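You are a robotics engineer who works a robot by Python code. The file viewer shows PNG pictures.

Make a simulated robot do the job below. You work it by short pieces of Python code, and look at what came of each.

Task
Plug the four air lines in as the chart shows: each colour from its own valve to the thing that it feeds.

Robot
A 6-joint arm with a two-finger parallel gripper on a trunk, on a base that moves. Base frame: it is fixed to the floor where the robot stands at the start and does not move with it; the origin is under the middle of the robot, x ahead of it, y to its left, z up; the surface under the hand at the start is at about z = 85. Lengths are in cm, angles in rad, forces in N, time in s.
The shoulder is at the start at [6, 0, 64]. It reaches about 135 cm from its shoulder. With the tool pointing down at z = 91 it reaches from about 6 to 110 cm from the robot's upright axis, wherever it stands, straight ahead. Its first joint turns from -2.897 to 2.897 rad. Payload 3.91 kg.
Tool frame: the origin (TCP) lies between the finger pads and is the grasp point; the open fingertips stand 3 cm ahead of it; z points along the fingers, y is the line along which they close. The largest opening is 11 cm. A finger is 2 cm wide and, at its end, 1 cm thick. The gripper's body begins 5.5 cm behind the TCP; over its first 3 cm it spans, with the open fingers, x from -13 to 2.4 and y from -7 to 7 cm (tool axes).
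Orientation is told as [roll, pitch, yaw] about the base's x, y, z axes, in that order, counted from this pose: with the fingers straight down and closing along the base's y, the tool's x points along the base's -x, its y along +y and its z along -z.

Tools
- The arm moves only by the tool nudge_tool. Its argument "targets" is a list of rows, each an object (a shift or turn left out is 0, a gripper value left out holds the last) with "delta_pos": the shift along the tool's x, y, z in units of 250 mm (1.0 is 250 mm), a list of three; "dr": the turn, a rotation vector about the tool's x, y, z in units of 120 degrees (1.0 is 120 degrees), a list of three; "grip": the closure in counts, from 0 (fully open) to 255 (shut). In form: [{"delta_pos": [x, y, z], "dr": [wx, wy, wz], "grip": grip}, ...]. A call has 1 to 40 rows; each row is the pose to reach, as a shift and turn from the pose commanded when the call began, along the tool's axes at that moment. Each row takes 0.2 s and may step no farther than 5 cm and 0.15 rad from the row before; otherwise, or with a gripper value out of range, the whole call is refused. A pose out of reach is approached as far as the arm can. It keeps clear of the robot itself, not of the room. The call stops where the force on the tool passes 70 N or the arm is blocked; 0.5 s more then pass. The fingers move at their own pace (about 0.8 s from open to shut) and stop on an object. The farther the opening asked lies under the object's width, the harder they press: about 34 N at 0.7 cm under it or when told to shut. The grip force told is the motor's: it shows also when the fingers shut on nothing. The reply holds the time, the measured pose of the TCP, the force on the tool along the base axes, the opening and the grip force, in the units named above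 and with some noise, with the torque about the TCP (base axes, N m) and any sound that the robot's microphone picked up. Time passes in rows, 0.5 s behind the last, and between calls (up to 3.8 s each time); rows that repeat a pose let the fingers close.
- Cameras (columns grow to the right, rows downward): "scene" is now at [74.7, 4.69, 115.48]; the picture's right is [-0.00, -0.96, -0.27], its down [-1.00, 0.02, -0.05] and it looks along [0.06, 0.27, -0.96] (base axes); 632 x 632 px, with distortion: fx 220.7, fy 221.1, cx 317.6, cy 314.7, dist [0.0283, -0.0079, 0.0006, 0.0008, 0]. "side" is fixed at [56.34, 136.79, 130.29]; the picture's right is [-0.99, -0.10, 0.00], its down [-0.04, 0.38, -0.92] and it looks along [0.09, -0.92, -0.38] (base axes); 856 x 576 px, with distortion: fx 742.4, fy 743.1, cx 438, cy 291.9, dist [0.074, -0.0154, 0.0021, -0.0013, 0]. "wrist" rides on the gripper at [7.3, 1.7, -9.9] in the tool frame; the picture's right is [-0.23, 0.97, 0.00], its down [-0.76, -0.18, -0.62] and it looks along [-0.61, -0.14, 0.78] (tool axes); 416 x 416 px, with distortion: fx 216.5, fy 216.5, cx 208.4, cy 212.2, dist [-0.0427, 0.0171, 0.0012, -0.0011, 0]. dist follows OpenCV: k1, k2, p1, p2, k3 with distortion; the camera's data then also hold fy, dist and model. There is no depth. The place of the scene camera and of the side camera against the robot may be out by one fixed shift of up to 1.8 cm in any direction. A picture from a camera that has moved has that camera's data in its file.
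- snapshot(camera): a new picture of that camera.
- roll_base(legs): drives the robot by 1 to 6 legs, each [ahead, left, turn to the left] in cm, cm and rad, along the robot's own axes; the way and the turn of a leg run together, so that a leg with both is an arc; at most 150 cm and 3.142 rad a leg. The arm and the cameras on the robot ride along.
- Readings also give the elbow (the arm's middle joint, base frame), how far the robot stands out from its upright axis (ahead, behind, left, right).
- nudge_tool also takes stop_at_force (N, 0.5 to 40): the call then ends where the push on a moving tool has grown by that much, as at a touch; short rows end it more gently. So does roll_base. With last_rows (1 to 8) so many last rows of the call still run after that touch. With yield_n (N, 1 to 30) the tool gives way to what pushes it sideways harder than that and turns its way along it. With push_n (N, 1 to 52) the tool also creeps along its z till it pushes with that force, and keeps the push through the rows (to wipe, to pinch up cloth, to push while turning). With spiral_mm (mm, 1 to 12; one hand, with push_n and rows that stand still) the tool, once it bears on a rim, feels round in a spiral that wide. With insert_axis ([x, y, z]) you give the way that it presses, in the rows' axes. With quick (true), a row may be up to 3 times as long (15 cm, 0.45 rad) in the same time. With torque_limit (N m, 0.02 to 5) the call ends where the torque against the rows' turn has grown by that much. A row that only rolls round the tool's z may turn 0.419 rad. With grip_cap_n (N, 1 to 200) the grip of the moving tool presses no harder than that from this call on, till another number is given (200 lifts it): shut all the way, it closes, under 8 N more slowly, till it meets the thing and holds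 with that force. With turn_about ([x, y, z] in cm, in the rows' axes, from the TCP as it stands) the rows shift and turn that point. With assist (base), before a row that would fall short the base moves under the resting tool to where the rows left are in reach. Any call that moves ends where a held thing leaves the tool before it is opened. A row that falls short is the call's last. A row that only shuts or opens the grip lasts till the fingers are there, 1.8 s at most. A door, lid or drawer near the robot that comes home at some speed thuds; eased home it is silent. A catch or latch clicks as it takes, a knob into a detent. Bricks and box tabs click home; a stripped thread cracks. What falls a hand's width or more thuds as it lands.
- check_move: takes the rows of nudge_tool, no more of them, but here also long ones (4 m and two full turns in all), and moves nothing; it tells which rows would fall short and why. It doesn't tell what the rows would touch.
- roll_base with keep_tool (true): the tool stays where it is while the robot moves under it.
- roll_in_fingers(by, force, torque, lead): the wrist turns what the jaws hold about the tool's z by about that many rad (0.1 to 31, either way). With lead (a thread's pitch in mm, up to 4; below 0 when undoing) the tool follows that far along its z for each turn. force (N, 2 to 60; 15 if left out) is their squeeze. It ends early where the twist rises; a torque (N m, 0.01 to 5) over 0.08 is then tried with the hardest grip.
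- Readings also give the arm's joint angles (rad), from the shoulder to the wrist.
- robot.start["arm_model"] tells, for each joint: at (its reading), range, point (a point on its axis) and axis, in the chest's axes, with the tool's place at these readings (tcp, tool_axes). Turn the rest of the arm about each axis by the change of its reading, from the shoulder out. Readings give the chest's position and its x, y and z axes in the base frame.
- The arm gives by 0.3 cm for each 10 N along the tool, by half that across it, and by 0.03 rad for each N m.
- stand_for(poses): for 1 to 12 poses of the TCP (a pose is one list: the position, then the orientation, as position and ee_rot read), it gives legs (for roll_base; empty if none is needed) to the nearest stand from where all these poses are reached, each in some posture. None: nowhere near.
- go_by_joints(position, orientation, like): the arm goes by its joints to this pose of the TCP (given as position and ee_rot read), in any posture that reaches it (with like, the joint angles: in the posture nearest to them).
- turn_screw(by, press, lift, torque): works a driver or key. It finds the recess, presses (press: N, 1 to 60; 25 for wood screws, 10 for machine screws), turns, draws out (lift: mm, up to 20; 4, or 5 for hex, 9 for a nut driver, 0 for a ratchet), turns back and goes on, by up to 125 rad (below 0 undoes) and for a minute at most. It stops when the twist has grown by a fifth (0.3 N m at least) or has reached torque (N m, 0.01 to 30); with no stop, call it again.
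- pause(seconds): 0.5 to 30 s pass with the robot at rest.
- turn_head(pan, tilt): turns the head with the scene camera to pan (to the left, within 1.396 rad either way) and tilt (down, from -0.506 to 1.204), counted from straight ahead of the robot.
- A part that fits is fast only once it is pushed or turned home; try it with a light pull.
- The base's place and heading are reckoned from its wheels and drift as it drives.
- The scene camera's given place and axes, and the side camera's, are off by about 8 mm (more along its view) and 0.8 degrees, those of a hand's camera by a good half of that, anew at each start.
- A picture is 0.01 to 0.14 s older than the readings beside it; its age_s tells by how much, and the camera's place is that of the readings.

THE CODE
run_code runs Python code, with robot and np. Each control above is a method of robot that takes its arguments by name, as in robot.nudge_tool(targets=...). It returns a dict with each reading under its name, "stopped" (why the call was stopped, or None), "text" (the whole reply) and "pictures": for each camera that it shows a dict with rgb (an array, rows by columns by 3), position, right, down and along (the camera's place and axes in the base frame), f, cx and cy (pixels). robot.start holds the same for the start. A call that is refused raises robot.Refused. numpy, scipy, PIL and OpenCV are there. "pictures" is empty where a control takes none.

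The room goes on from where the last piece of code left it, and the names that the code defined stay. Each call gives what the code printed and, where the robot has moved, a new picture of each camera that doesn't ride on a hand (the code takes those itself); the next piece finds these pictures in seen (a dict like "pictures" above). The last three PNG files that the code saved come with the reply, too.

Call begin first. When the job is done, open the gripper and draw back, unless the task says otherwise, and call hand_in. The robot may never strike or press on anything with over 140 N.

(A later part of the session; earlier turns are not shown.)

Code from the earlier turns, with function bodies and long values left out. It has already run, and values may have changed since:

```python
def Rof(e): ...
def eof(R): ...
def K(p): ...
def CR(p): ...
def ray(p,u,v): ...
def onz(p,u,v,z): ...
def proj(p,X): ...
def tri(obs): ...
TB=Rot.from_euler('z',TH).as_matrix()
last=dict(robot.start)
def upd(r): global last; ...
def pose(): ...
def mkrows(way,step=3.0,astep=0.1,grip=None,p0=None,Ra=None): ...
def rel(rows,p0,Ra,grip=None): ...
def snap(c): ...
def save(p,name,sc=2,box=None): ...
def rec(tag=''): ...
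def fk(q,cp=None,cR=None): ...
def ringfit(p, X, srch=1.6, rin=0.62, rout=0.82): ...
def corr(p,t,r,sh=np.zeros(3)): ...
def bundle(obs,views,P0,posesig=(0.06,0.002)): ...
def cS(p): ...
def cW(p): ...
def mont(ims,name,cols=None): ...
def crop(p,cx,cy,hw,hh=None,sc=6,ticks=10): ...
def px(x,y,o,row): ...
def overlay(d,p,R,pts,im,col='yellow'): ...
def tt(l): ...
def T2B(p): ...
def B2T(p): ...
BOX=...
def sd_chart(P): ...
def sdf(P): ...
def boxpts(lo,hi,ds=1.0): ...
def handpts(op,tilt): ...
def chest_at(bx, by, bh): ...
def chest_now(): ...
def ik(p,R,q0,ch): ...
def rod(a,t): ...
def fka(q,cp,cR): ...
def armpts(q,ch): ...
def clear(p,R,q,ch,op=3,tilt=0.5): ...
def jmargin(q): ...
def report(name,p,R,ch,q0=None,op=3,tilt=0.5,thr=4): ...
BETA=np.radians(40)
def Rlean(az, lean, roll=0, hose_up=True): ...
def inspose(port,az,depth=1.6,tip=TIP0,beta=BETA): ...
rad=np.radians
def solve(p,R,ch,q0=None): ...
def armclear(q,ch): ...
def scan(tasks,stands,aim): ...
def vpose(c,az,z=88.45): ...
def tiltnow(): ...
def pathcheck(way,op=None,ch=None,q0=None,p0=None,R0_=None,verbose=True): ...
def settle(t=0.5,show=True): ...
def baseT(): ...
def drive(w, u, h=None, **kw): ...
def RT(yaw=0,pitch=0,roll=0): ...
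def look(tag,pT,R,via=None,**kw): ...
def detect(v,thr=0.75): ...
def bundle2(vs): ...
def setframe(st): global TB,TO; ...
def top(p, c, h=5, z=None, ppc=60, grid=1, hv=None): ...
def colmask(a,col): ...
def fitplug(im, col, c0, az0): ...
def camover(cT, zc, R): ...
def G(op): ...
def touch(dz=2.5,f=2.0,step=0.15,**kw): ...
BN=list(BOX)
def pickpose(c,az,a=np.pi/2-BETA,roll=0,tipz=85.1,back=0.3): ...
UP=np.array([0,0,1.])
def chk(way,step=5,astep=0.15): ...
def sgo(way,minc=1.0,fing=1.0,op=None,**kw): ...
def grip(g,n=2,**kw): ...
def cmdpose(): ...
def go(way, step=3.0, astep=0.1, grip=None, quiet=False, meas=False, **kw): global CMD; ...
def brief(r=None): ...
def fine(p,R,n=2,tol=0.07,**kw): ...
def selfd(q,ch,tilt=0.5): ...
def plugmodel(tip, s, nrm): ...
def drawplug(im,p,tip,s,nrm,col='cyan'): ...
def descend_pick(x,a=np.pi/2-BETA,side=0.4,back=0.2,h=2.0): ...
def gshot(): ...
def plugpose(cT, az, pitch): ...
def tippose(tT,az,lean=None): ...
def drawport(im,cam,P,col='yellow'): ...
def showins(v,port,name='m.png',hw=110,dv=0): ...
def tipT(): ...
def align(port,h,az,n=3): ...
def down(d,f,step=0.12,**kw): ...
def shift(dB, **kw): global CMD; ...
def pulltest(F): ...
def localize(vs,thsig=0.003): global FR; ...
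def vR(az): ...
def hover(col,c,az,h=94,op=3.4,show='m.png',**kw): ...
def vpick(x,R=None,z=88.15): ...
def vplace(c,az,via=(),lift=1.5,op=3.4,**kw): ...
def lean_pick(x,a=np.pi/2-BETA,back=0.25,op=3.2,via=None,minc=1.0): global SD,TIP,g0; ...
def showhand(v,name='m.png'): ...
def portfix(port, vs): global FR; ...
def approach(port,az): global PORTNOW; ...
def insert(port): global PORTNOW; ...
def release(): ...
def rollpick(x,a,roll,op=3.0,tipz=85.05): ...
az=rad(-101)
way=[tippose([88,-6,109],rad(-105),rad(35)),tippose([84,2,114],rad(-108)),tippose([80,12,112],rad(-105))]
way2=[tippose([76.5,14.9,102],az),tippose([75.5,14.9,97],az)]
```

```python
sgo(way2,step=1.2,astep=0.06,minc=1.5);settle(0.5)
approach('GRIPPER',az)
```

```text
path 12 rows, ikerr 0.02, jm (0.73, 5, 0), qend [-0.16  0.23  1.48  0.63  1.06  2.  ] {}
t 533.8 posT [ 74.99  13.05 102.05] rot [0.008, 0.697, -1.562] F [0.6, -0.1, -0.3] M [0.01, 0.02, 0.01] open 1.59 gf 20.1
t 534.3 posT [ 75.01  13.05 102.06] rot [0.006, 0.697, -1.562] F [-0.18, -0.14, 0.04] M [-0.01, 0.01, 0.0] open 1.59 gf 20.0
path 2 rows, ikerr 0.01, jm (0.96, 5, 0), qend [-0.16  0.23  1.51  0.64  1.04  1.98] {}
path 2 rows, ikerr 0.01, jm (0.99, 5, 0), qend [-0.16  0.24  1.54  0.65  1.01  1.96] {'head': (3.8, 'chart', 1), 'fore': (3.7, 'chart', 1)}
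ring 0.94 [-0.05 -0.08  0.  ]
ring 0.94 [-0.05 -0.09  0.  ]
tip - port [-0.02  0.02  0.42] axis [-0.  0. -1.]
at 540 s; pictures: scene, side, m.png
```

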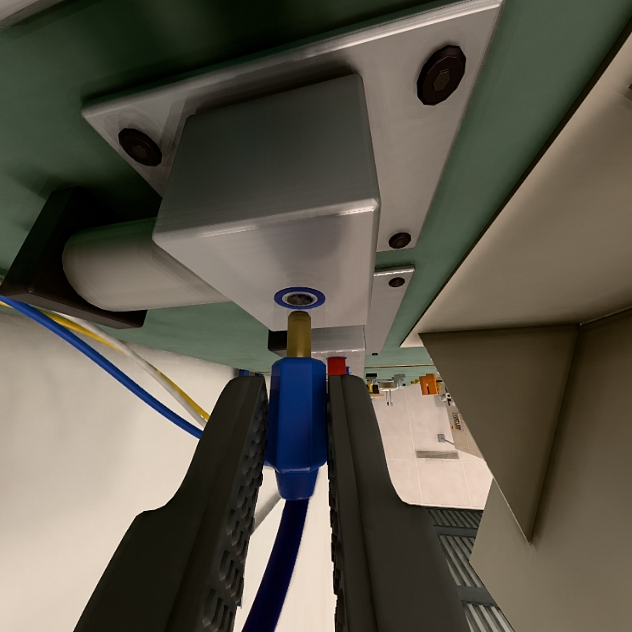

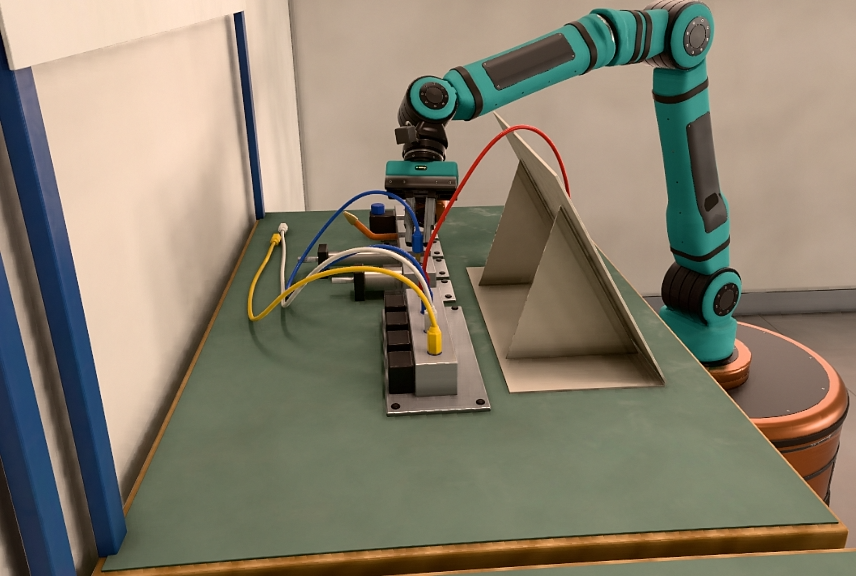

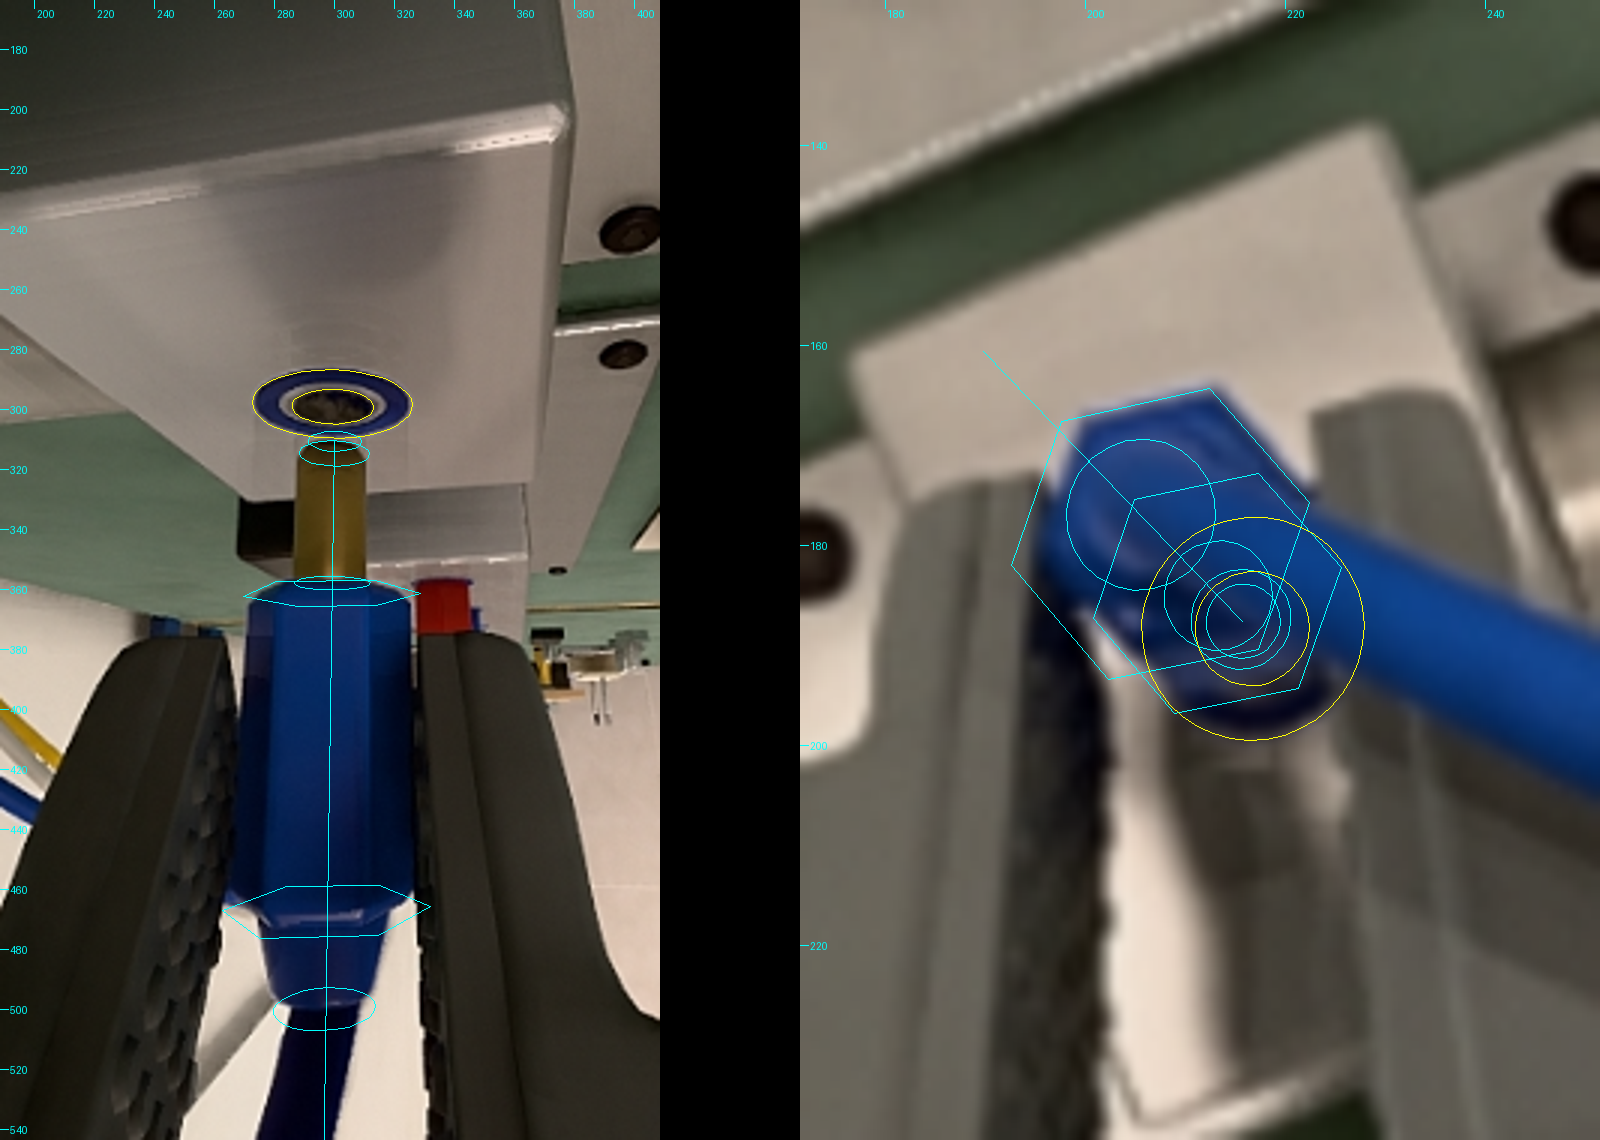

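```python
ok,F=insert('GRIPPER');print(ok)
showins(rec('Gin'),'GRIPPER')
def release():
    grip(G(3.4));p,R=pose()
    sgo([(p-2.5*R[:,2]+0.3*UP,R),(p-7*R[:,2]+0.8*UP,R)],fing=-0.5,minc=0.3,step=0.7)
if ok and pulltest(F): print('holds');release();save(snap('wrist'),'w.png',2)
```

```text
tip-port [0.03 0.   0.41] F [-0.03  0.02  0.03] M [0.01, 0.0, 0.01] open 1.59 []
tip-port [ 0.07  0.15 -0.01] F [-0.15  0.18 -0.36] M [0.0, 0.0, 0.04] open 1.59 []
tip-port [ 0.08  0.1  -0.2 ] F [-0.12 -0.2   0.  ] M [0.0, 0.03, -0.02] open 1.59 []
tip-port [ 0.05  0.13 -0.31] F [-0.6  -0.37  0.77] M [-0.02, 0.08, 0.05] open 1.59 []
tip-port [-0.02  0.11 -0.46] F [-0.07 -1.59  2.35] M [-0.02, 0.04, 0.02] open 1.59 []
tip-port [ 0.04  0.04 -0.82] F [0.43 0.5  2.93] M [0.11, 0.01, 0.0] open 1.59 []
tip-port [ 0.08  0.04 -1.02] F [-1.64  0.03  3.97] M [0.13, 0.09, 0.03] open 1.59 []
tip-port [ 0.02 -0.01 -1.24] F [1.06 3.4  7.07] M [0.32, -0.04, 0.0] open 1.59 []
tip-port [ 0.04  0.08 -1.14] F [-1.91  1.68  9.59] M [0.24, 0.09, 0.02] open 1.59 []
tip-port [-0.1   0.21 -1.36] F [-2.68 -0.24 12.34] M [0.25, 0.13, 0.03] open 1.59 []
tip-port [ 0.12 -0.12 -1.58] F [-0.03 -0.65  9.85] M [0.2, 0.0, 0.0] open 1.59 ['heard: snap']
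tip-port [ 0.08  0.04 -1.67] F [ 0.48 -0.74 10.45] M [0.2, -0.02, -0.01] open 1.59 []
True
tip-port [ 0.08  0.05 -1.67] F [ 0.1  -1.65  4.18] M [0.07, 0.0, 0.04] open 1.59 []
tip-port [ 0.08  0.05 -1.66] F [1.19 0.33 2.15] M [0.13, 0.02, -0.03] open 1.59 []
tip-port [ 0.09  0.04 -1.67] F [ 1.8   0.39 -0.75] M [0.05, -0.04, -0.02] open 1.59 []
tip-port [ 0.01  0.04 -1.63] F [ 1.52 -3.82 -6.22] M [-0.25, -0.05, -0.05] open 1.59 []
tip-port [ 0.02  0.05 -1.63] F [ 1.95 -2.94 -3.09] M [-0.18, -0.05, -0.06] open 1.59 []
holds
t 563.2 posT [75.09 13.12 93.43] rot [0.007, 0.692, -1.563] F [0.46, -0.15, 0.32] M [-0.01, -0.02, 0.0] open 3.41 gf 0.0
path 6 rows, ikerr 0.01, jm (0.96, 3, 0), qend [-0.11  0.19  1.57  0.65  1.04  1.93] {'finger': (1.3, 'bGRIPPER', 0), 'body': (3.3, 'chart', 0), 'head': (2.0, 'bDOOR', 0), 'fore': (3.4, 'chart', 0)}
t 565.9 posT [74.36  8.69 99.64] rot [0.003, 0.703, -1.552] F [-0.3, -0.8, 0.1] M [-0.01, -0.01, -0.01] open 3.41 gf 0.0
at 566 s; pictures: scene, side, m.png, w.png
```

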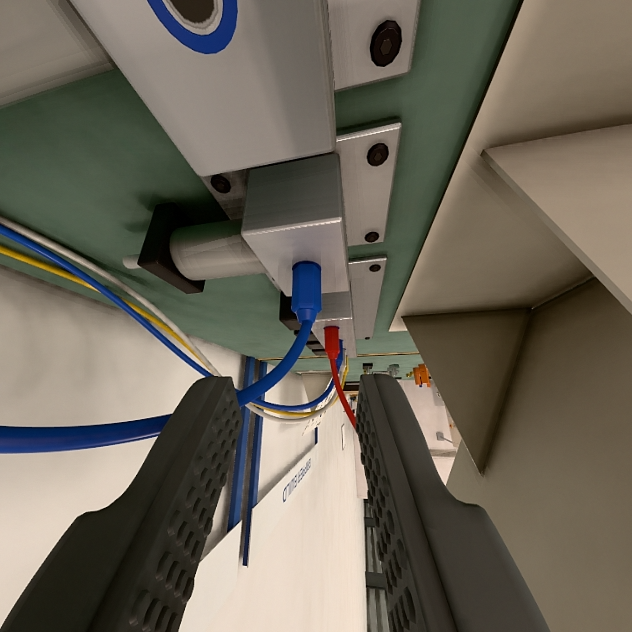

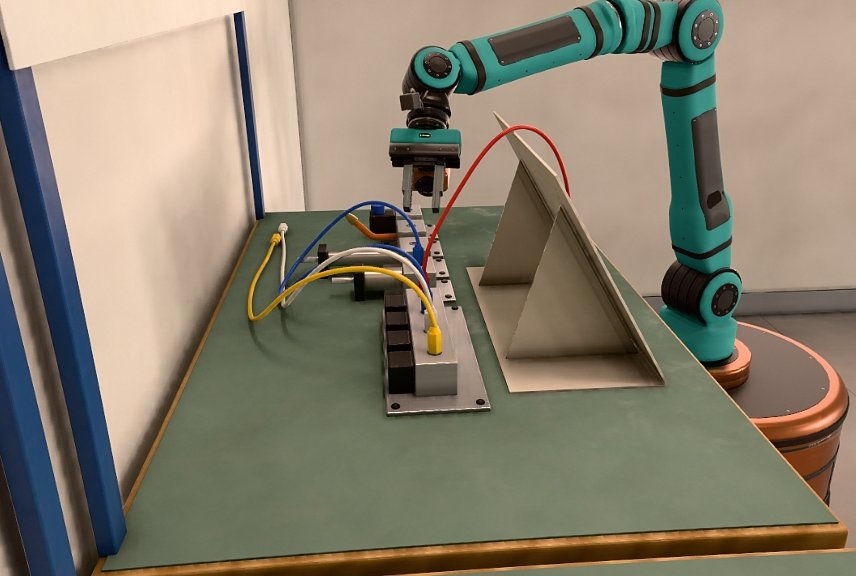

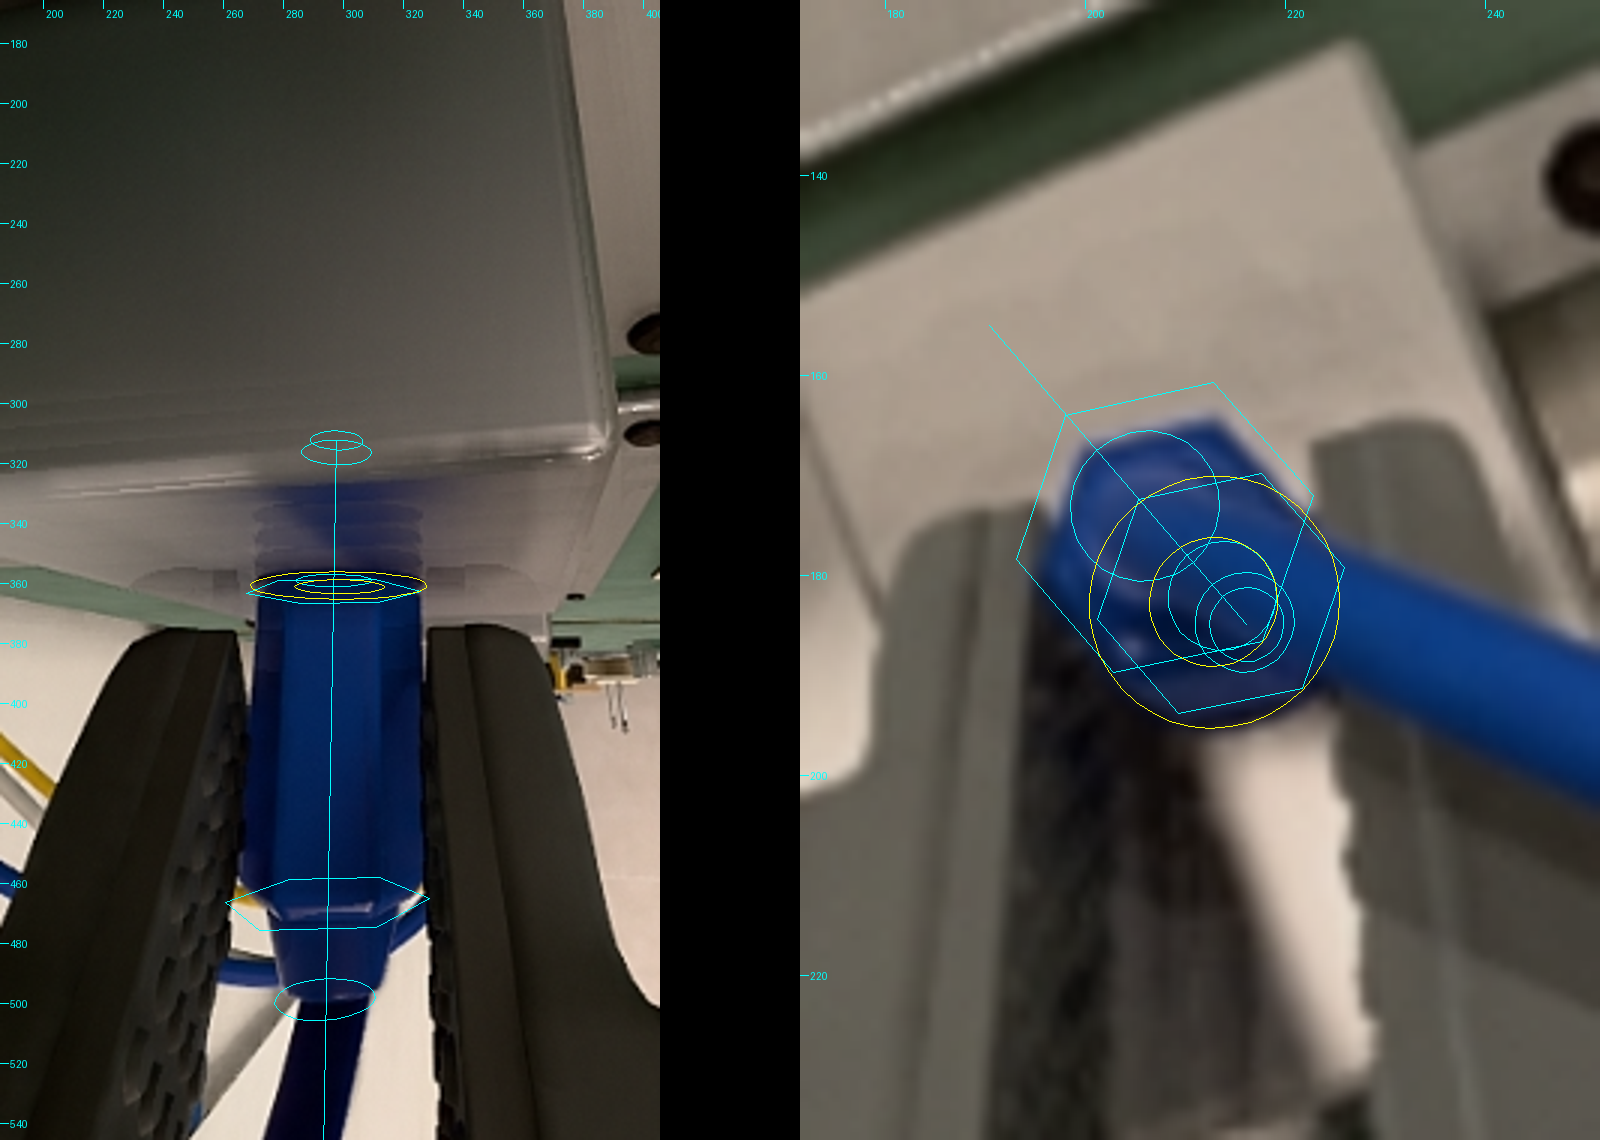

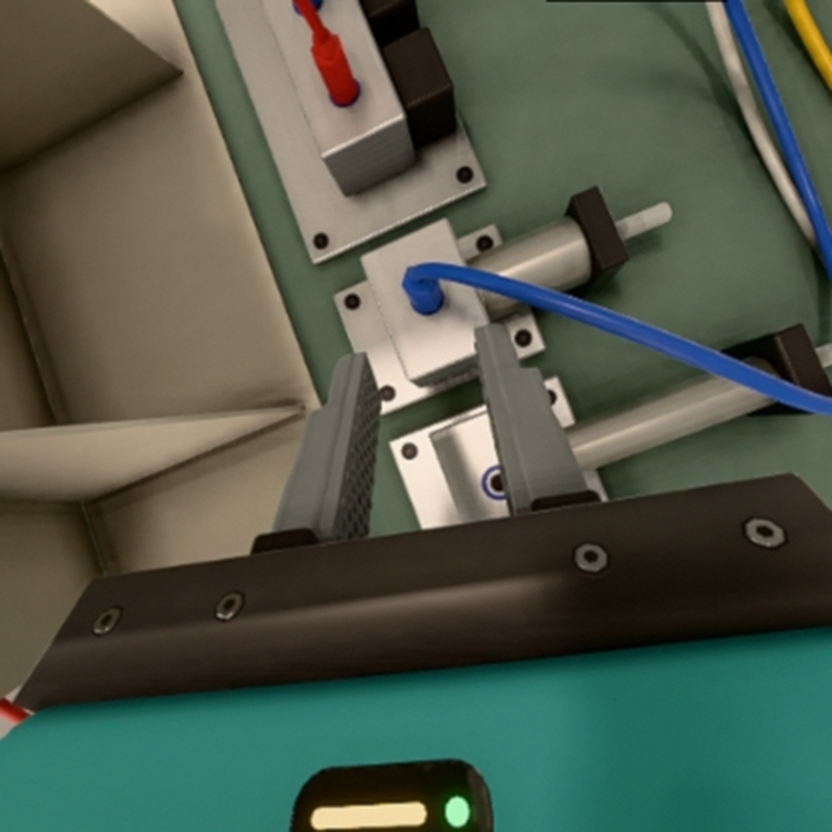

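```python
sgo([(T2B([74,0,108]),Rlean(rad(-90),rad(25))),(T2B([78,-6,116]),RT(-0.4,0))])
upd(robot.turn_head(pan=0,tilt=0.0));settle();v=rec('ov2');save(v['S'],'s.png',2);top(cS(v['S']),[90,5],34,hv=19,ppc=20,grid=5).save('m.png')
```

```text
path 30 rows, ikerr 0.02, jm (0.19, 5, 28), qend [-0.06  0.33  0.99  0.    1.82  0.75] {}
t 570.1 posT [ 78.16  -6.2  115.88] rot [0.005, 0.005, -0.196] F [0.0, 0.1, 0.0] M [-0.02, 0.04, -0.02] open 3.41 gf 0.2
t 571.9 posT [ 78.18  -6.18 115.87] rot [0.007, 0.004, -0.197] F [0.21, -0.15, -0.02] M [-0.03, 0.01, -0.03] open 3.41 gf 0.0
at 572 s; pictures: scene, side, s.png, m.png
```

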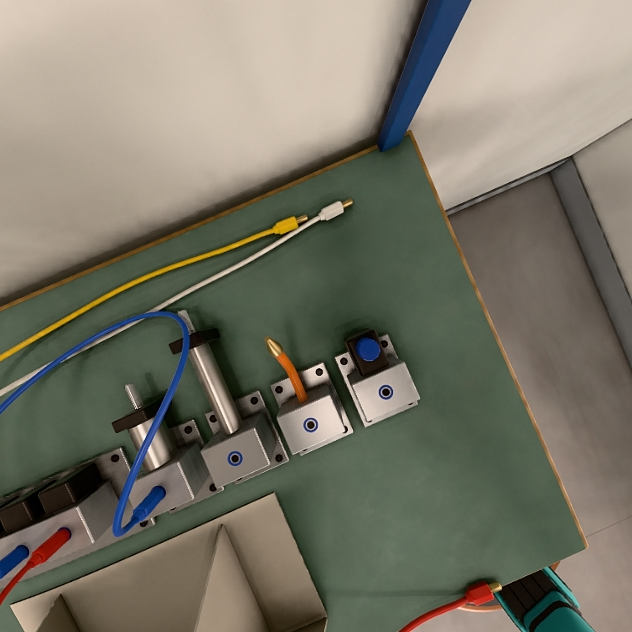

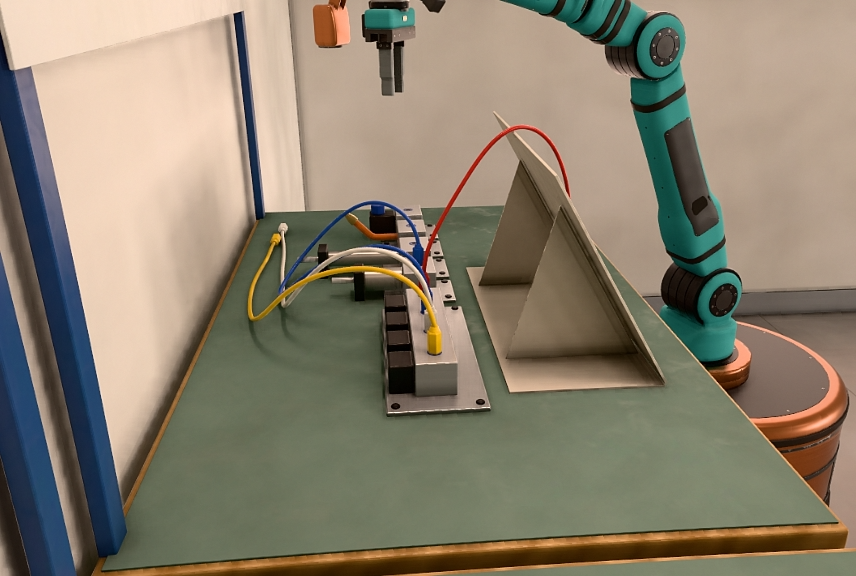

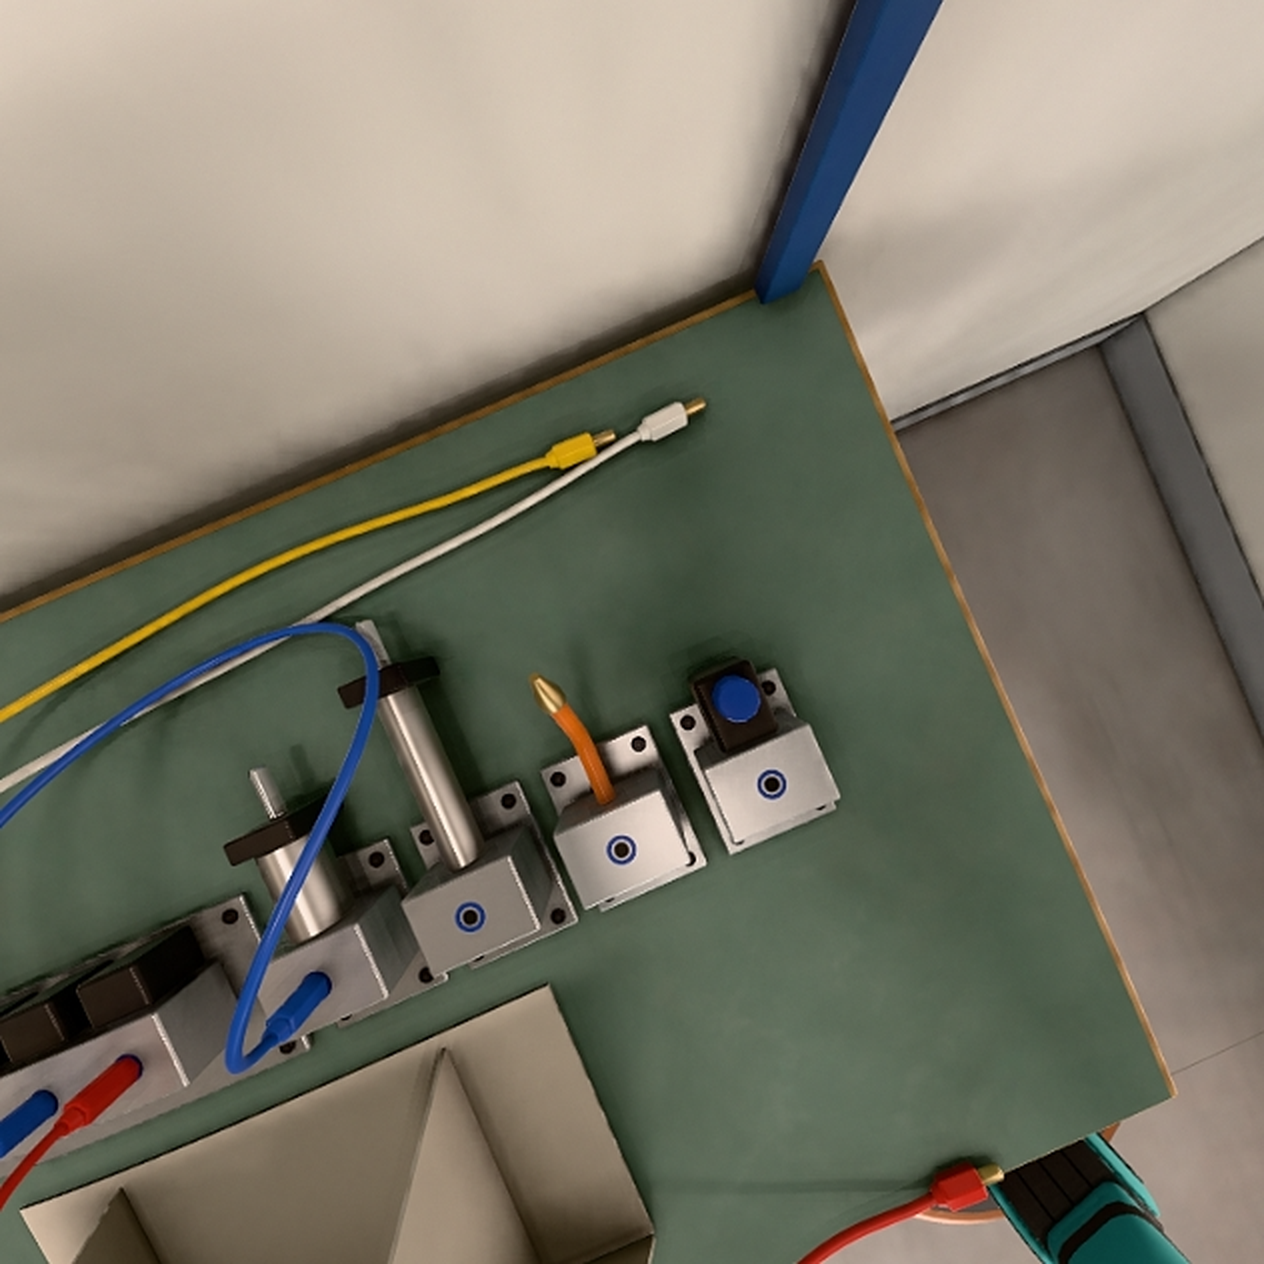

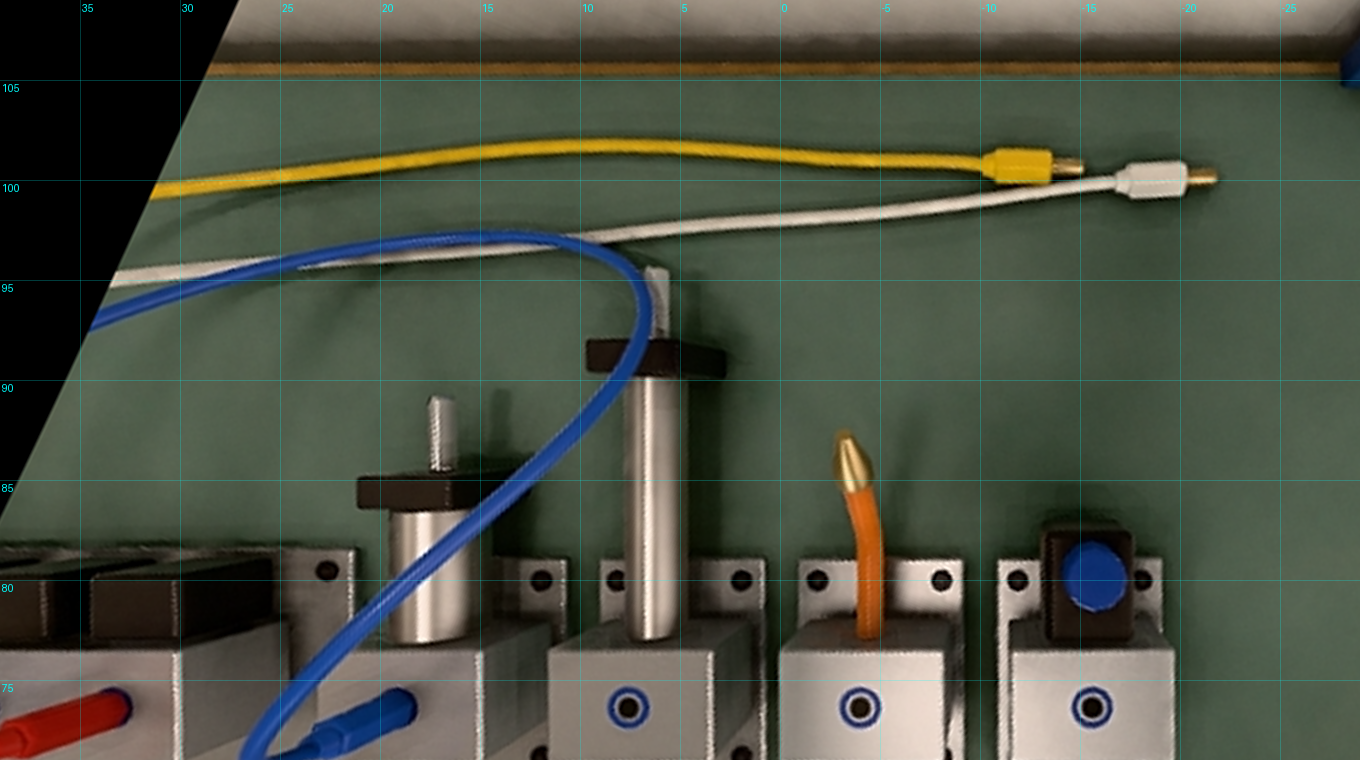

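```python
upd(robot.turn_head(pan=0,tilt=0.5))
sgo([(T2B([84,-16,108]),RT(-1.0,0)),(T2B([94,-16,97]),vR(np.pi/2))],grip=G(2.8));settle();v=rec('wy')
im=top(cS(v['S']),[100,-17],8,hv=5,ppc=50);xw=fitplug(im,'white',[100,-18.8],rad(95));xy=fitplug(im,'yellow',[100.6,-12.3],rad(88));print(xw,np.degrees(xw[2]),xy,np.degrees(xy[2]));im.save('m.png')
BOX['postR']=([104.8,-32,85],[108,-27.8,200]);BL=np.array([BOX[n][0] for n in BN],float);BH=np.array([BOX[n][1] for n in BN],float)
ch=chest_now()
for nm,xx in(('white',xw),('yellow',xy)):
  for a in(0,15,25):
    for ro in(-6,-10):
        p_,R_,dep=rollpick(xx,rad(a),rad(ro),op=2.8);q,e=solve(p_,R_,ch)
        print(nm,a,ro,'depth %.2f'%dep,'wrist w %.1f'%B2T(p_-20.5*R_[:,2])[0],jmargin(q),{k:v for k,v in clear(p_,R_,q,ch,2.8).items() if v[0]<3 and k!='finger'})
```

```text
path 21 rows, ikerr 0.02, jm (0.21, 5, 0), qend [0.11 0.52 1.05 0.   1.57 1.75] {}
t 576.4 posT [ 94.13 -16.09  96.81] rot [0.001, 0.007, -1.371] F [0.2, -0.1, -1.1] M [-0.04, 0.01, 0.0] open 2.81 gf 0.0
t 576.9 posT [ 94.03 -16.08  96.8 ] rot [-0.002, 0.007, -1.368] F [0.23, -0.22, -0.28] M [0.0, -0.01, 0.01] open 2.81 gf 0.0
[100.   -18.73   1.64] 93.8557691849368 [100.73 -12.04   1.54] 88.28098012883817
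white 0 -6 depth 0.51 wrist w 97.6 (0.66, 5) {'body': (2.5, 'wall'), 'head': (0.7, 'postR')}
white 0 -10 depth 0.36 wrist w 96.0 (0.76, 5) {'head': (1.3, 'postR')}
white 15 -6 depth 0.51 wrist w 97.3 (0.62, 5) {'body': (2.7, 'wall'), 'head': (1.5, 'postR')}
white 15 -10 depth 0.36 wrist w 95.7 (0.71, 5) {'head': (2.4, 'postR')}
white 25 -6 depth 0.51 wrist w 97.2 (0.58, 5) {'body': (2.8, 'wall')}
white 25 -10 depth 0.36 wrist w 95.7 (0.66, 5) {}
yellow 0 -6 depth 0.51 wrist w 98.3 (0.63, 5) {'body': (1.9, 'wall'), 'wrist': (2.7, 'wall')}
yellow 0 -10 depth 0.36 wrist w 96.7 (0.72, 5) {'body': (2.5, 'wall')}
yellow 15 -6 depth 0.51 wrist w 98.5 (0.54, 5) {'body': (1.7, 'wall'), 'wrist': (2.5, 'wall')}
yellow 15 -10 depth 0.36 wrist w 97.0 (0.62, 5) {'body': (2.3, 'wall')}
yellow 25 -6 depth 0.51 wrist w 98.8 (0.46, 5) {'body': (1.6, 'wall'), 'wrist': (2.2, 'wall')}
yellow 25 -10 depth 0.36 wrist w 97.3 (0.54, 5) {'body': (2.2, 'wall')}
at 577 s; pictures: scene, side, m.png
```

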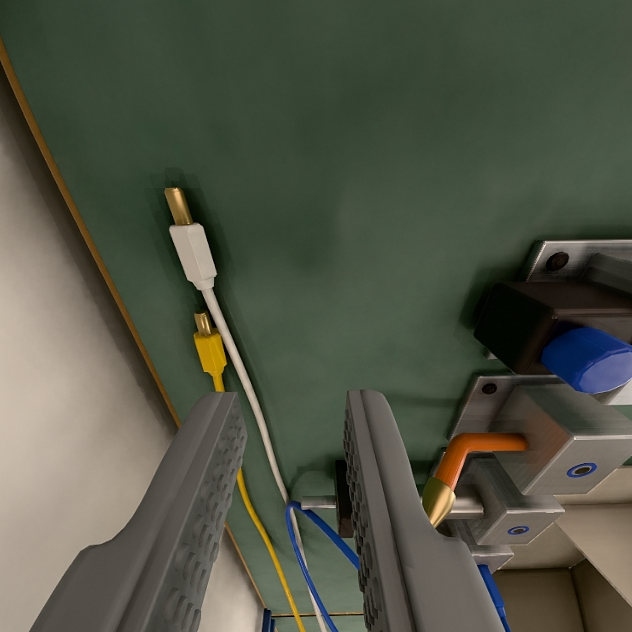

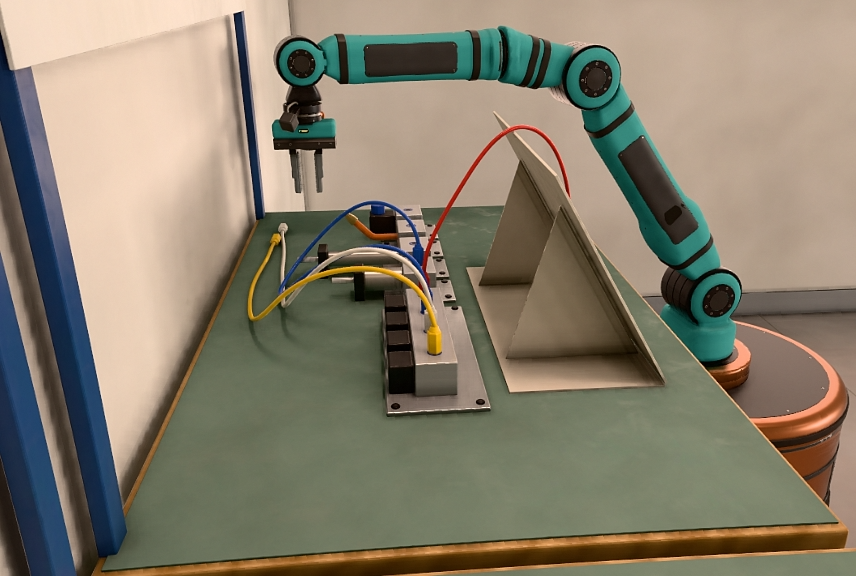

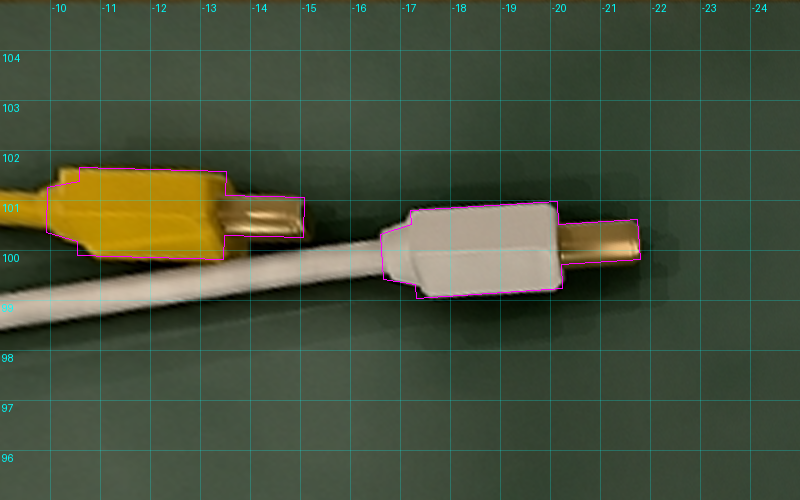

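```python
def slidepick(x,a,ro,op=2.8,cap=9):
    pp,Rp,dep=rollpick(x,a,ro,op=op);W_=TB[:,0]
    sgo([(pp+5*UP-2*W_,Rp),(pp+2.4*UP-0.1*W_,Rp)],op=op,grip=G(op),step=1.2,quiet=True);fine(pp+2.0*UP,Rp,tol=0.12)
    w_=pathcheck([(pp,Rp)])[0];assert all(v[0]>1 for n,v in w_.items() if n!='finger')
    pm,Rm=pose();r=go([(pm-1.3*UP,Rm)],step=0.4,stop_at_force=4,meas=True,quiet=True);assert not r['stopped']
    pm,Rm=pose();go([(pm-1.3*UP,Rm)],step=0.12,stop_at_force=4,meas=True)
    print('above planned',(pose()[0]-pp)[2])
    grip(255,grip_cap_n=cap);settle(show=False)
def slide(dl,lift=0.5):
    pm,Rm=pose()
    way=[(pm+lift*UP,Rm)]+[(pm+lift*UP+TB@[a,b,0],Rm) for a,b in dl]
    sgo(way,step=0.6,fing=-0.4,stop_at_force=8)
    go([(way[-1][0]-(lift-0.08)*UP,Rm)],step=0.3,quiet=True)
slidepick(xw,rad(25),rad(-6))
if last['opening']>1.3:
    slide([(-2,-3),(-10,-6.3),(-8,-6.3)])
```

```text
path 11 rows, ikerr 0.01, jm (0.45, 5, 0), qend [ 0.05  0.61  1.06 -0.45  1.46  1.81] {'finger': (2.4, 'table', 10), 'body': (2.9, 'wall', 10), 'head': (3.7, 'postR', 10), 'wrist': (3.9, 'wall', 10)}
path 2 rows, ikerr 0.01, jm (0.57, 5, 0), qend [ 0.05  0.61  1.09 -0.45  1.43  1.83] {'finger': (0.0, 'table', 1), 'body': (2.8, 'wall', 1), 'head': (3.7, 'postR', 1), 'wrist': (3.8, 'wall', 1)}
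t 584.8 posT [ 99.76 -18.32  88.36] rot [0.119, -0.439, -1.343] F [0.9, -1.1, 1.6] M [-0.02, 0.02, 0.04] open 2.77 gf 0.0
    ["stopped in row 10: the force on the tool changed by as much as was asked; the commanded pose now lies on the row's line, as far along as the tool got"]
above planned -0.054747394651343484
t 586.1 posT [ 99.56 -18.32  88.29] rot [0.118, -0.442, -1.351] F [-0.01, -0.05, 0.91] M [-0.02, -0.01, -0.02] open 1.65 gf 7.9
path 12 rows, ikerr 0.02, jm (0.58, 5, 0), qend [ 0.1   0.43  1.38 -0.47  1.31  1.83] {'finger': (0.5, 'table', 0), 'body': (2.9, 'wall', 0), 'head': (3.2, 'postR', 2)}
t 593.0 posT [ 91.73 -24.65  88.78] rot [0.117, -0.442, -1.351] F [0.8, 0.5, 0.1] M [-0.04, 0.02, -0.04] open 1.65 gf 7.9
at 594 s; pictures: scene, side
```

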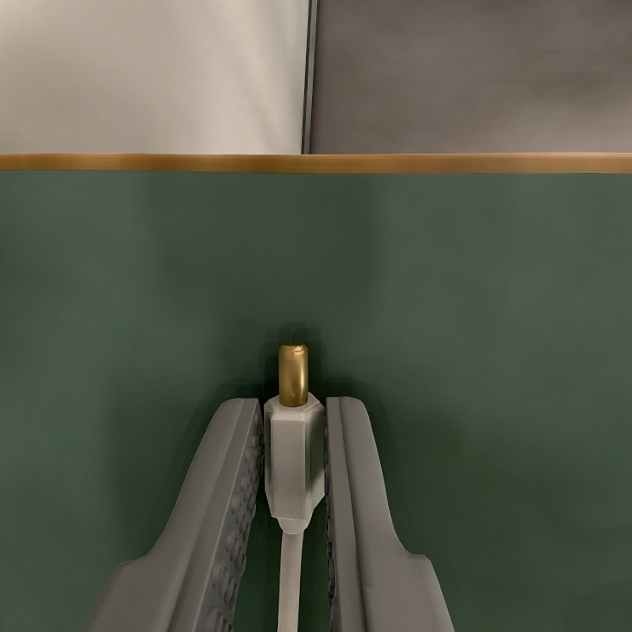

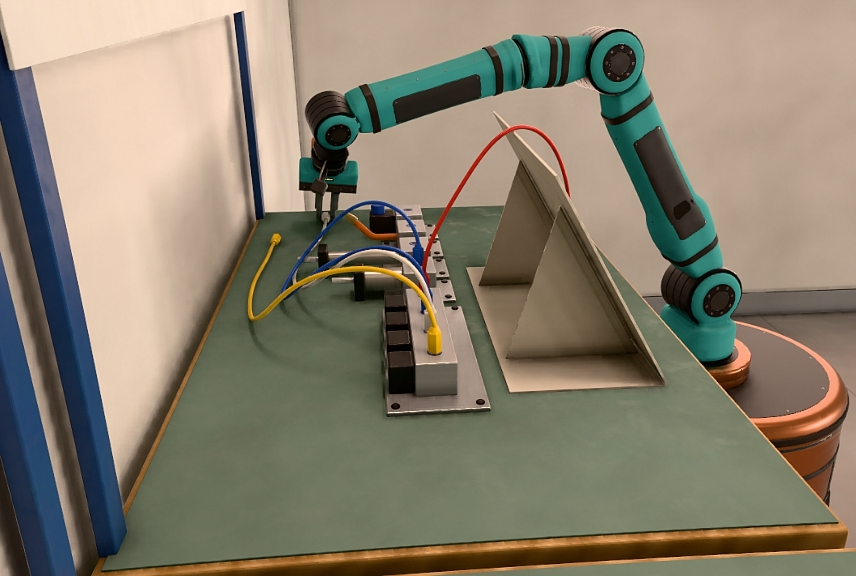

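```python
grip(G(3.2));pm,Rm=pose();go([(pm+5*UP,Rm)],step=1)
sgo([(T2B([96,-12,96]),vR(np.pi/2))]);settle();v=rec('y')
im=top(cS(v['S']),[98,-15],11,hv=8,ppc=35);xy=fitplug(im,'yellow',xy[:2],xy[2]);print(xy);im.save('m.png')
slidepick(xy,rad(15),rad(-8))
if last['opening']>1.3:
    slide([(-1,-2),(-5.2,-7),(-4.2,-7)])
    grip(G(3.2));pm,Rm=pose();go([(pm+4*UP,Rm)],step=1)
    x=hover('yellow',[96.5,-19],np.pi/2,op=3.2,fing=0,show='m2.png')
```

```text
t 594.6 posT [ 91.82 -24.73  88.38] rot [0.117, -0.442, -1.351] F [0.0, 0.21, -0.27] M [-0.01, -0.01, 0.0] open 3.22 gf 0.0
t 596.2 posT [ 91.96 -24.9   93.35] rot [0.117, -0.441, -1.351] F [-0.1, 0.4, -0.2] M [-0.05, 0.02, -0.02] open 3.22 gf 0.1
path 10 rows, ikerr 0.00, jm (0.42, 5, 9), qend [ 0.07  0.58  0.97 -0.    1.59  1.79] {}
t 597.7 posT [ 96.02 -11.95  96.04] rot [0.005, 0.004, -1.365] F [-0.9, 1.8, 0.8] M [0.02, -0.02, -0.04] open 3.22 gf 0.0
t 598.2 posT [ 96.   -12.01  96.  ] rot [0.005, 0.006, -1.365] F [0.38, 0.31, 0.14] M [-0.02, 0.01, -0.01] open 3.22 gf 0.0
[100.71 -12.1    1.54]
path 9 rows, ikerr 0.01, jm (0.44, 5, 0), qend [ 0.02  0.64  0.99 -0.29  1.47  1.91] {'finger': (2.4, 'table', 8), 'body': (2.2, 'wall', 8), 'head': (3.9, 'wall', 8), 'wrist': (3.4, 'wall', 8)}
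path 2 rows, ikerr 0.01, jm (0.56, 5, 0), qend [ 0.02  0.64  1.03 -0.29  1.43  1.92] {'finger': (0.0, 'table', 1), 'body': (2.0, 'wall', 0), 'head': (3.8, 'wall', 0), 'wrist': (3.2, 'wall', 0)}
t 605.8 posT [100.34 -12.19  88.39] rot [0.144, -0.263, -1.441] F [0.3, -0.7, 2.0] M [-0.03, -0.02, 0.02] open 2.77 gf 0.0
    ["stopped in row 9: the force on the tool changed by as much as was asked; the commanded pose now lies on the row's line, as far along as the tool got"]
above planned -0.10597487579600795
t 607.2 posT [100.38 -12.37  88.34] rot [0.151, -0.255, -1.44] F [-0.01, -0.1, 0.96] M [-0.02, 0.05, 0.02] open 1.64 gf 7.6
path 9 rows, ikerr 0.02, jm (0.58, 5, 0), qend [ 0.09  0.52  1.22 -0.29  1.33  1.88] {'finger': (0.4, 'table', 0), 'body': (2.0, 'wall', 0), 'head': (3.8, 'wall', 0), 'wrist': (3.3, 'wall', 0)}
t 612.3 posT [ 96.09 -19.41  88.93] rot [0.151, -0.255, -1.44] F [-1.1, 0.2, -0.8] M [0.02, 0.0, 0.0] open 1.63 gf 7.9
t 613.9 posT [ 95.98 -19.34  88.53] rot [0.149, -0.255, -1.44] F [0.18, 0.01, -0.22] M [-0.01, 0.01, -0.03] open 3.22 gf 0.1
t 615.4 posT [ 96.23 -19.22  92.6 ] rot [0.149, -0.255, -1.44] F [-0.3, -0.7, 0.2] M [-0.01, 0.0, 0.01] open 3.22 gf 0.1
path 5 rows, ikerr 0.00, jm (0.46, 5, 4), qend [ 0.13  0.57  1.03 -0.    1.54  1.73] {}
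t 616.6 posT [ 96.64 -17.08  93.96] rot [-0.002, -0.004, -1.364] F [-0.5, 0.2, 0.3] M [-0.01, 0.0, 0.0] open 3.22 gf 0.1
yellow [ 96.6 -19.2] az deg 87.05443901844386
at 617 s; pictures: scene, side, m.png, m2.png
```

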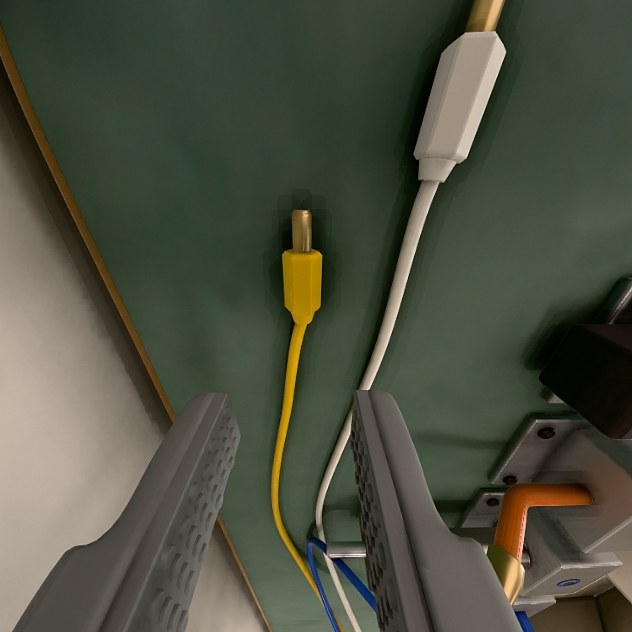

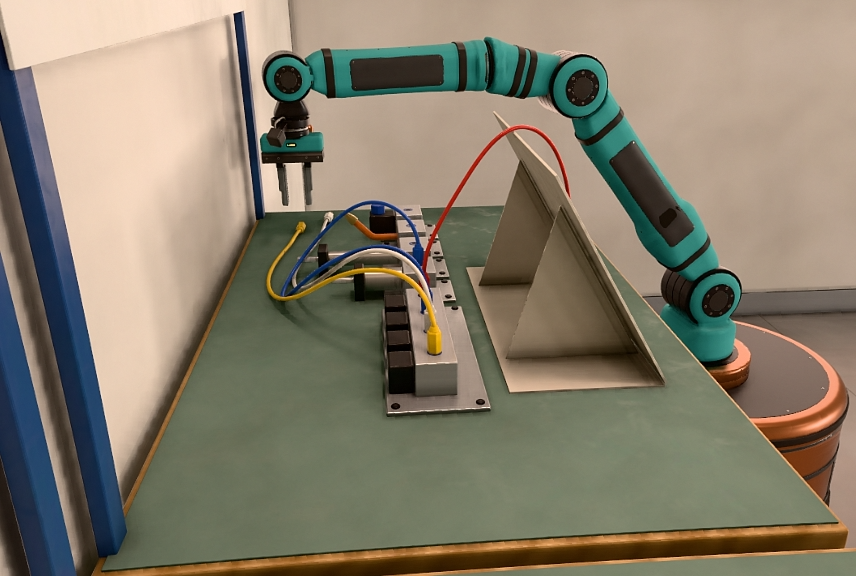

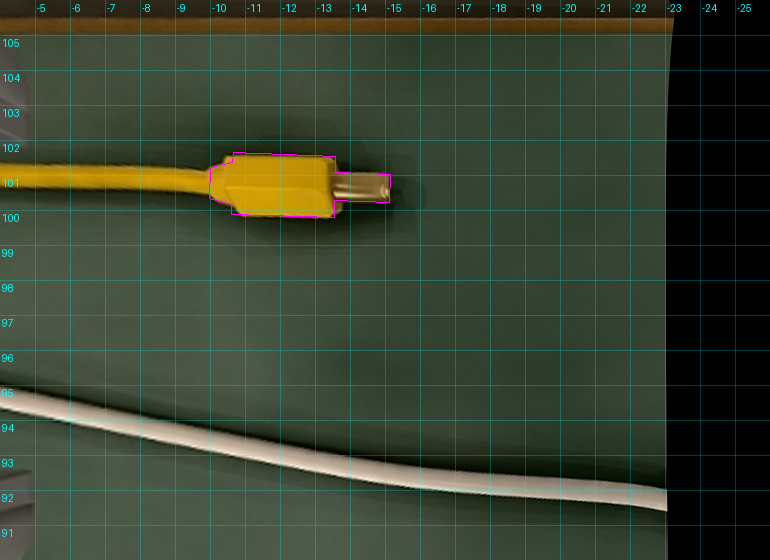

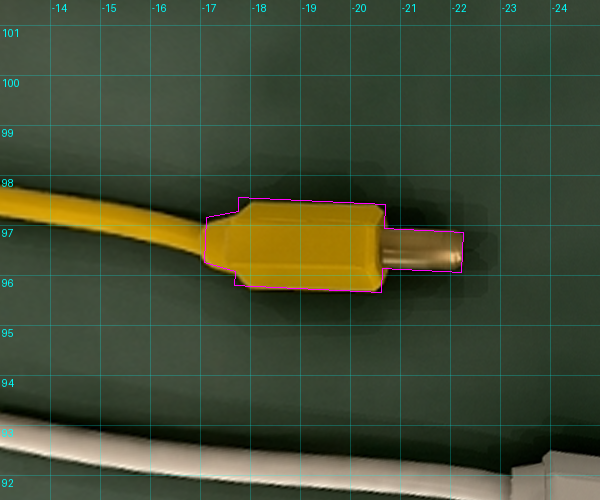

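```python
PORTNOW='DOOR'
lean_pick(x)
showhand(rec('g1'))
```

```text
path 18 rows, ikerr 0.01, jm (0.27, 5, 15), qend [-0.03  0.68  1.09 -0.81  1.72  1.97] {'finger': (-0.0, 'table', 17), 'carrier': (3.4, 'table', 17), 'body': (3.9, 'nozzle', 16), 'wcam': (1.6, 'table', 17), 'head': (3.9, 'postR', 0), 'wrist': (3.5, 'wall', 14), 'upper': (3.6, 'table', 17)}
t 625.3 posT [ 96.53 -17.44  87.62] rot [0.0, -0.873, -1.427] F [0.1, -0.8, 1.4] M [-0.06, -0.04, 0.09] open 3.22 gf 0.0
    ["stopped in row 12: the force on the tool changed by as much as was asked; the commanded pose now lies on the row's line, as far along as the tool got"]
tip-port [ 20.79 -27.3   -4.37] F [ 0.06 -1.87  2.08] M [-0.05, -0.02, -0.07] open 3.22 []
corner z 84.93 off planned (tool y, along hose) -0.15 -0.15
t 627.9 posT [ 96.64 -17.35  87.58] rot [-0.002, -0.873, -1.417] F [0.51, -0.8, 2.25] M [-0.01, 0.01, -0.01] open 1.65 gf 10.0
t 628.4 posT [ 96.64 -17.34  87.58] rot [-0.005, -0.873, -1.414] F [0.41, -0.93, 2.32] M [-0.01, -0.02, -0.02] open 1.58 gf 19.7
TIP [-1.78  0.    4.9 ] SD [-0.64  0.    0.77]
t 630.2 posT [ 96.7  -17.48  89.68] rot [-0.005, -0.873, -1.414] F [-0.3, 0.3, -0.1] M [0.0, 0.03, -0.02] open 1.58 gf 19.8
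t 630.7 posT [ 96.69 -17.43  89.72] rot [-0.005, -0.873, -1.414] F [0.13, -0.11, -0.05] M [-0.01, -0.03, -0.02] open 1.58 gf 20.2
at 631 s; pictures: scene, side, m.png
```

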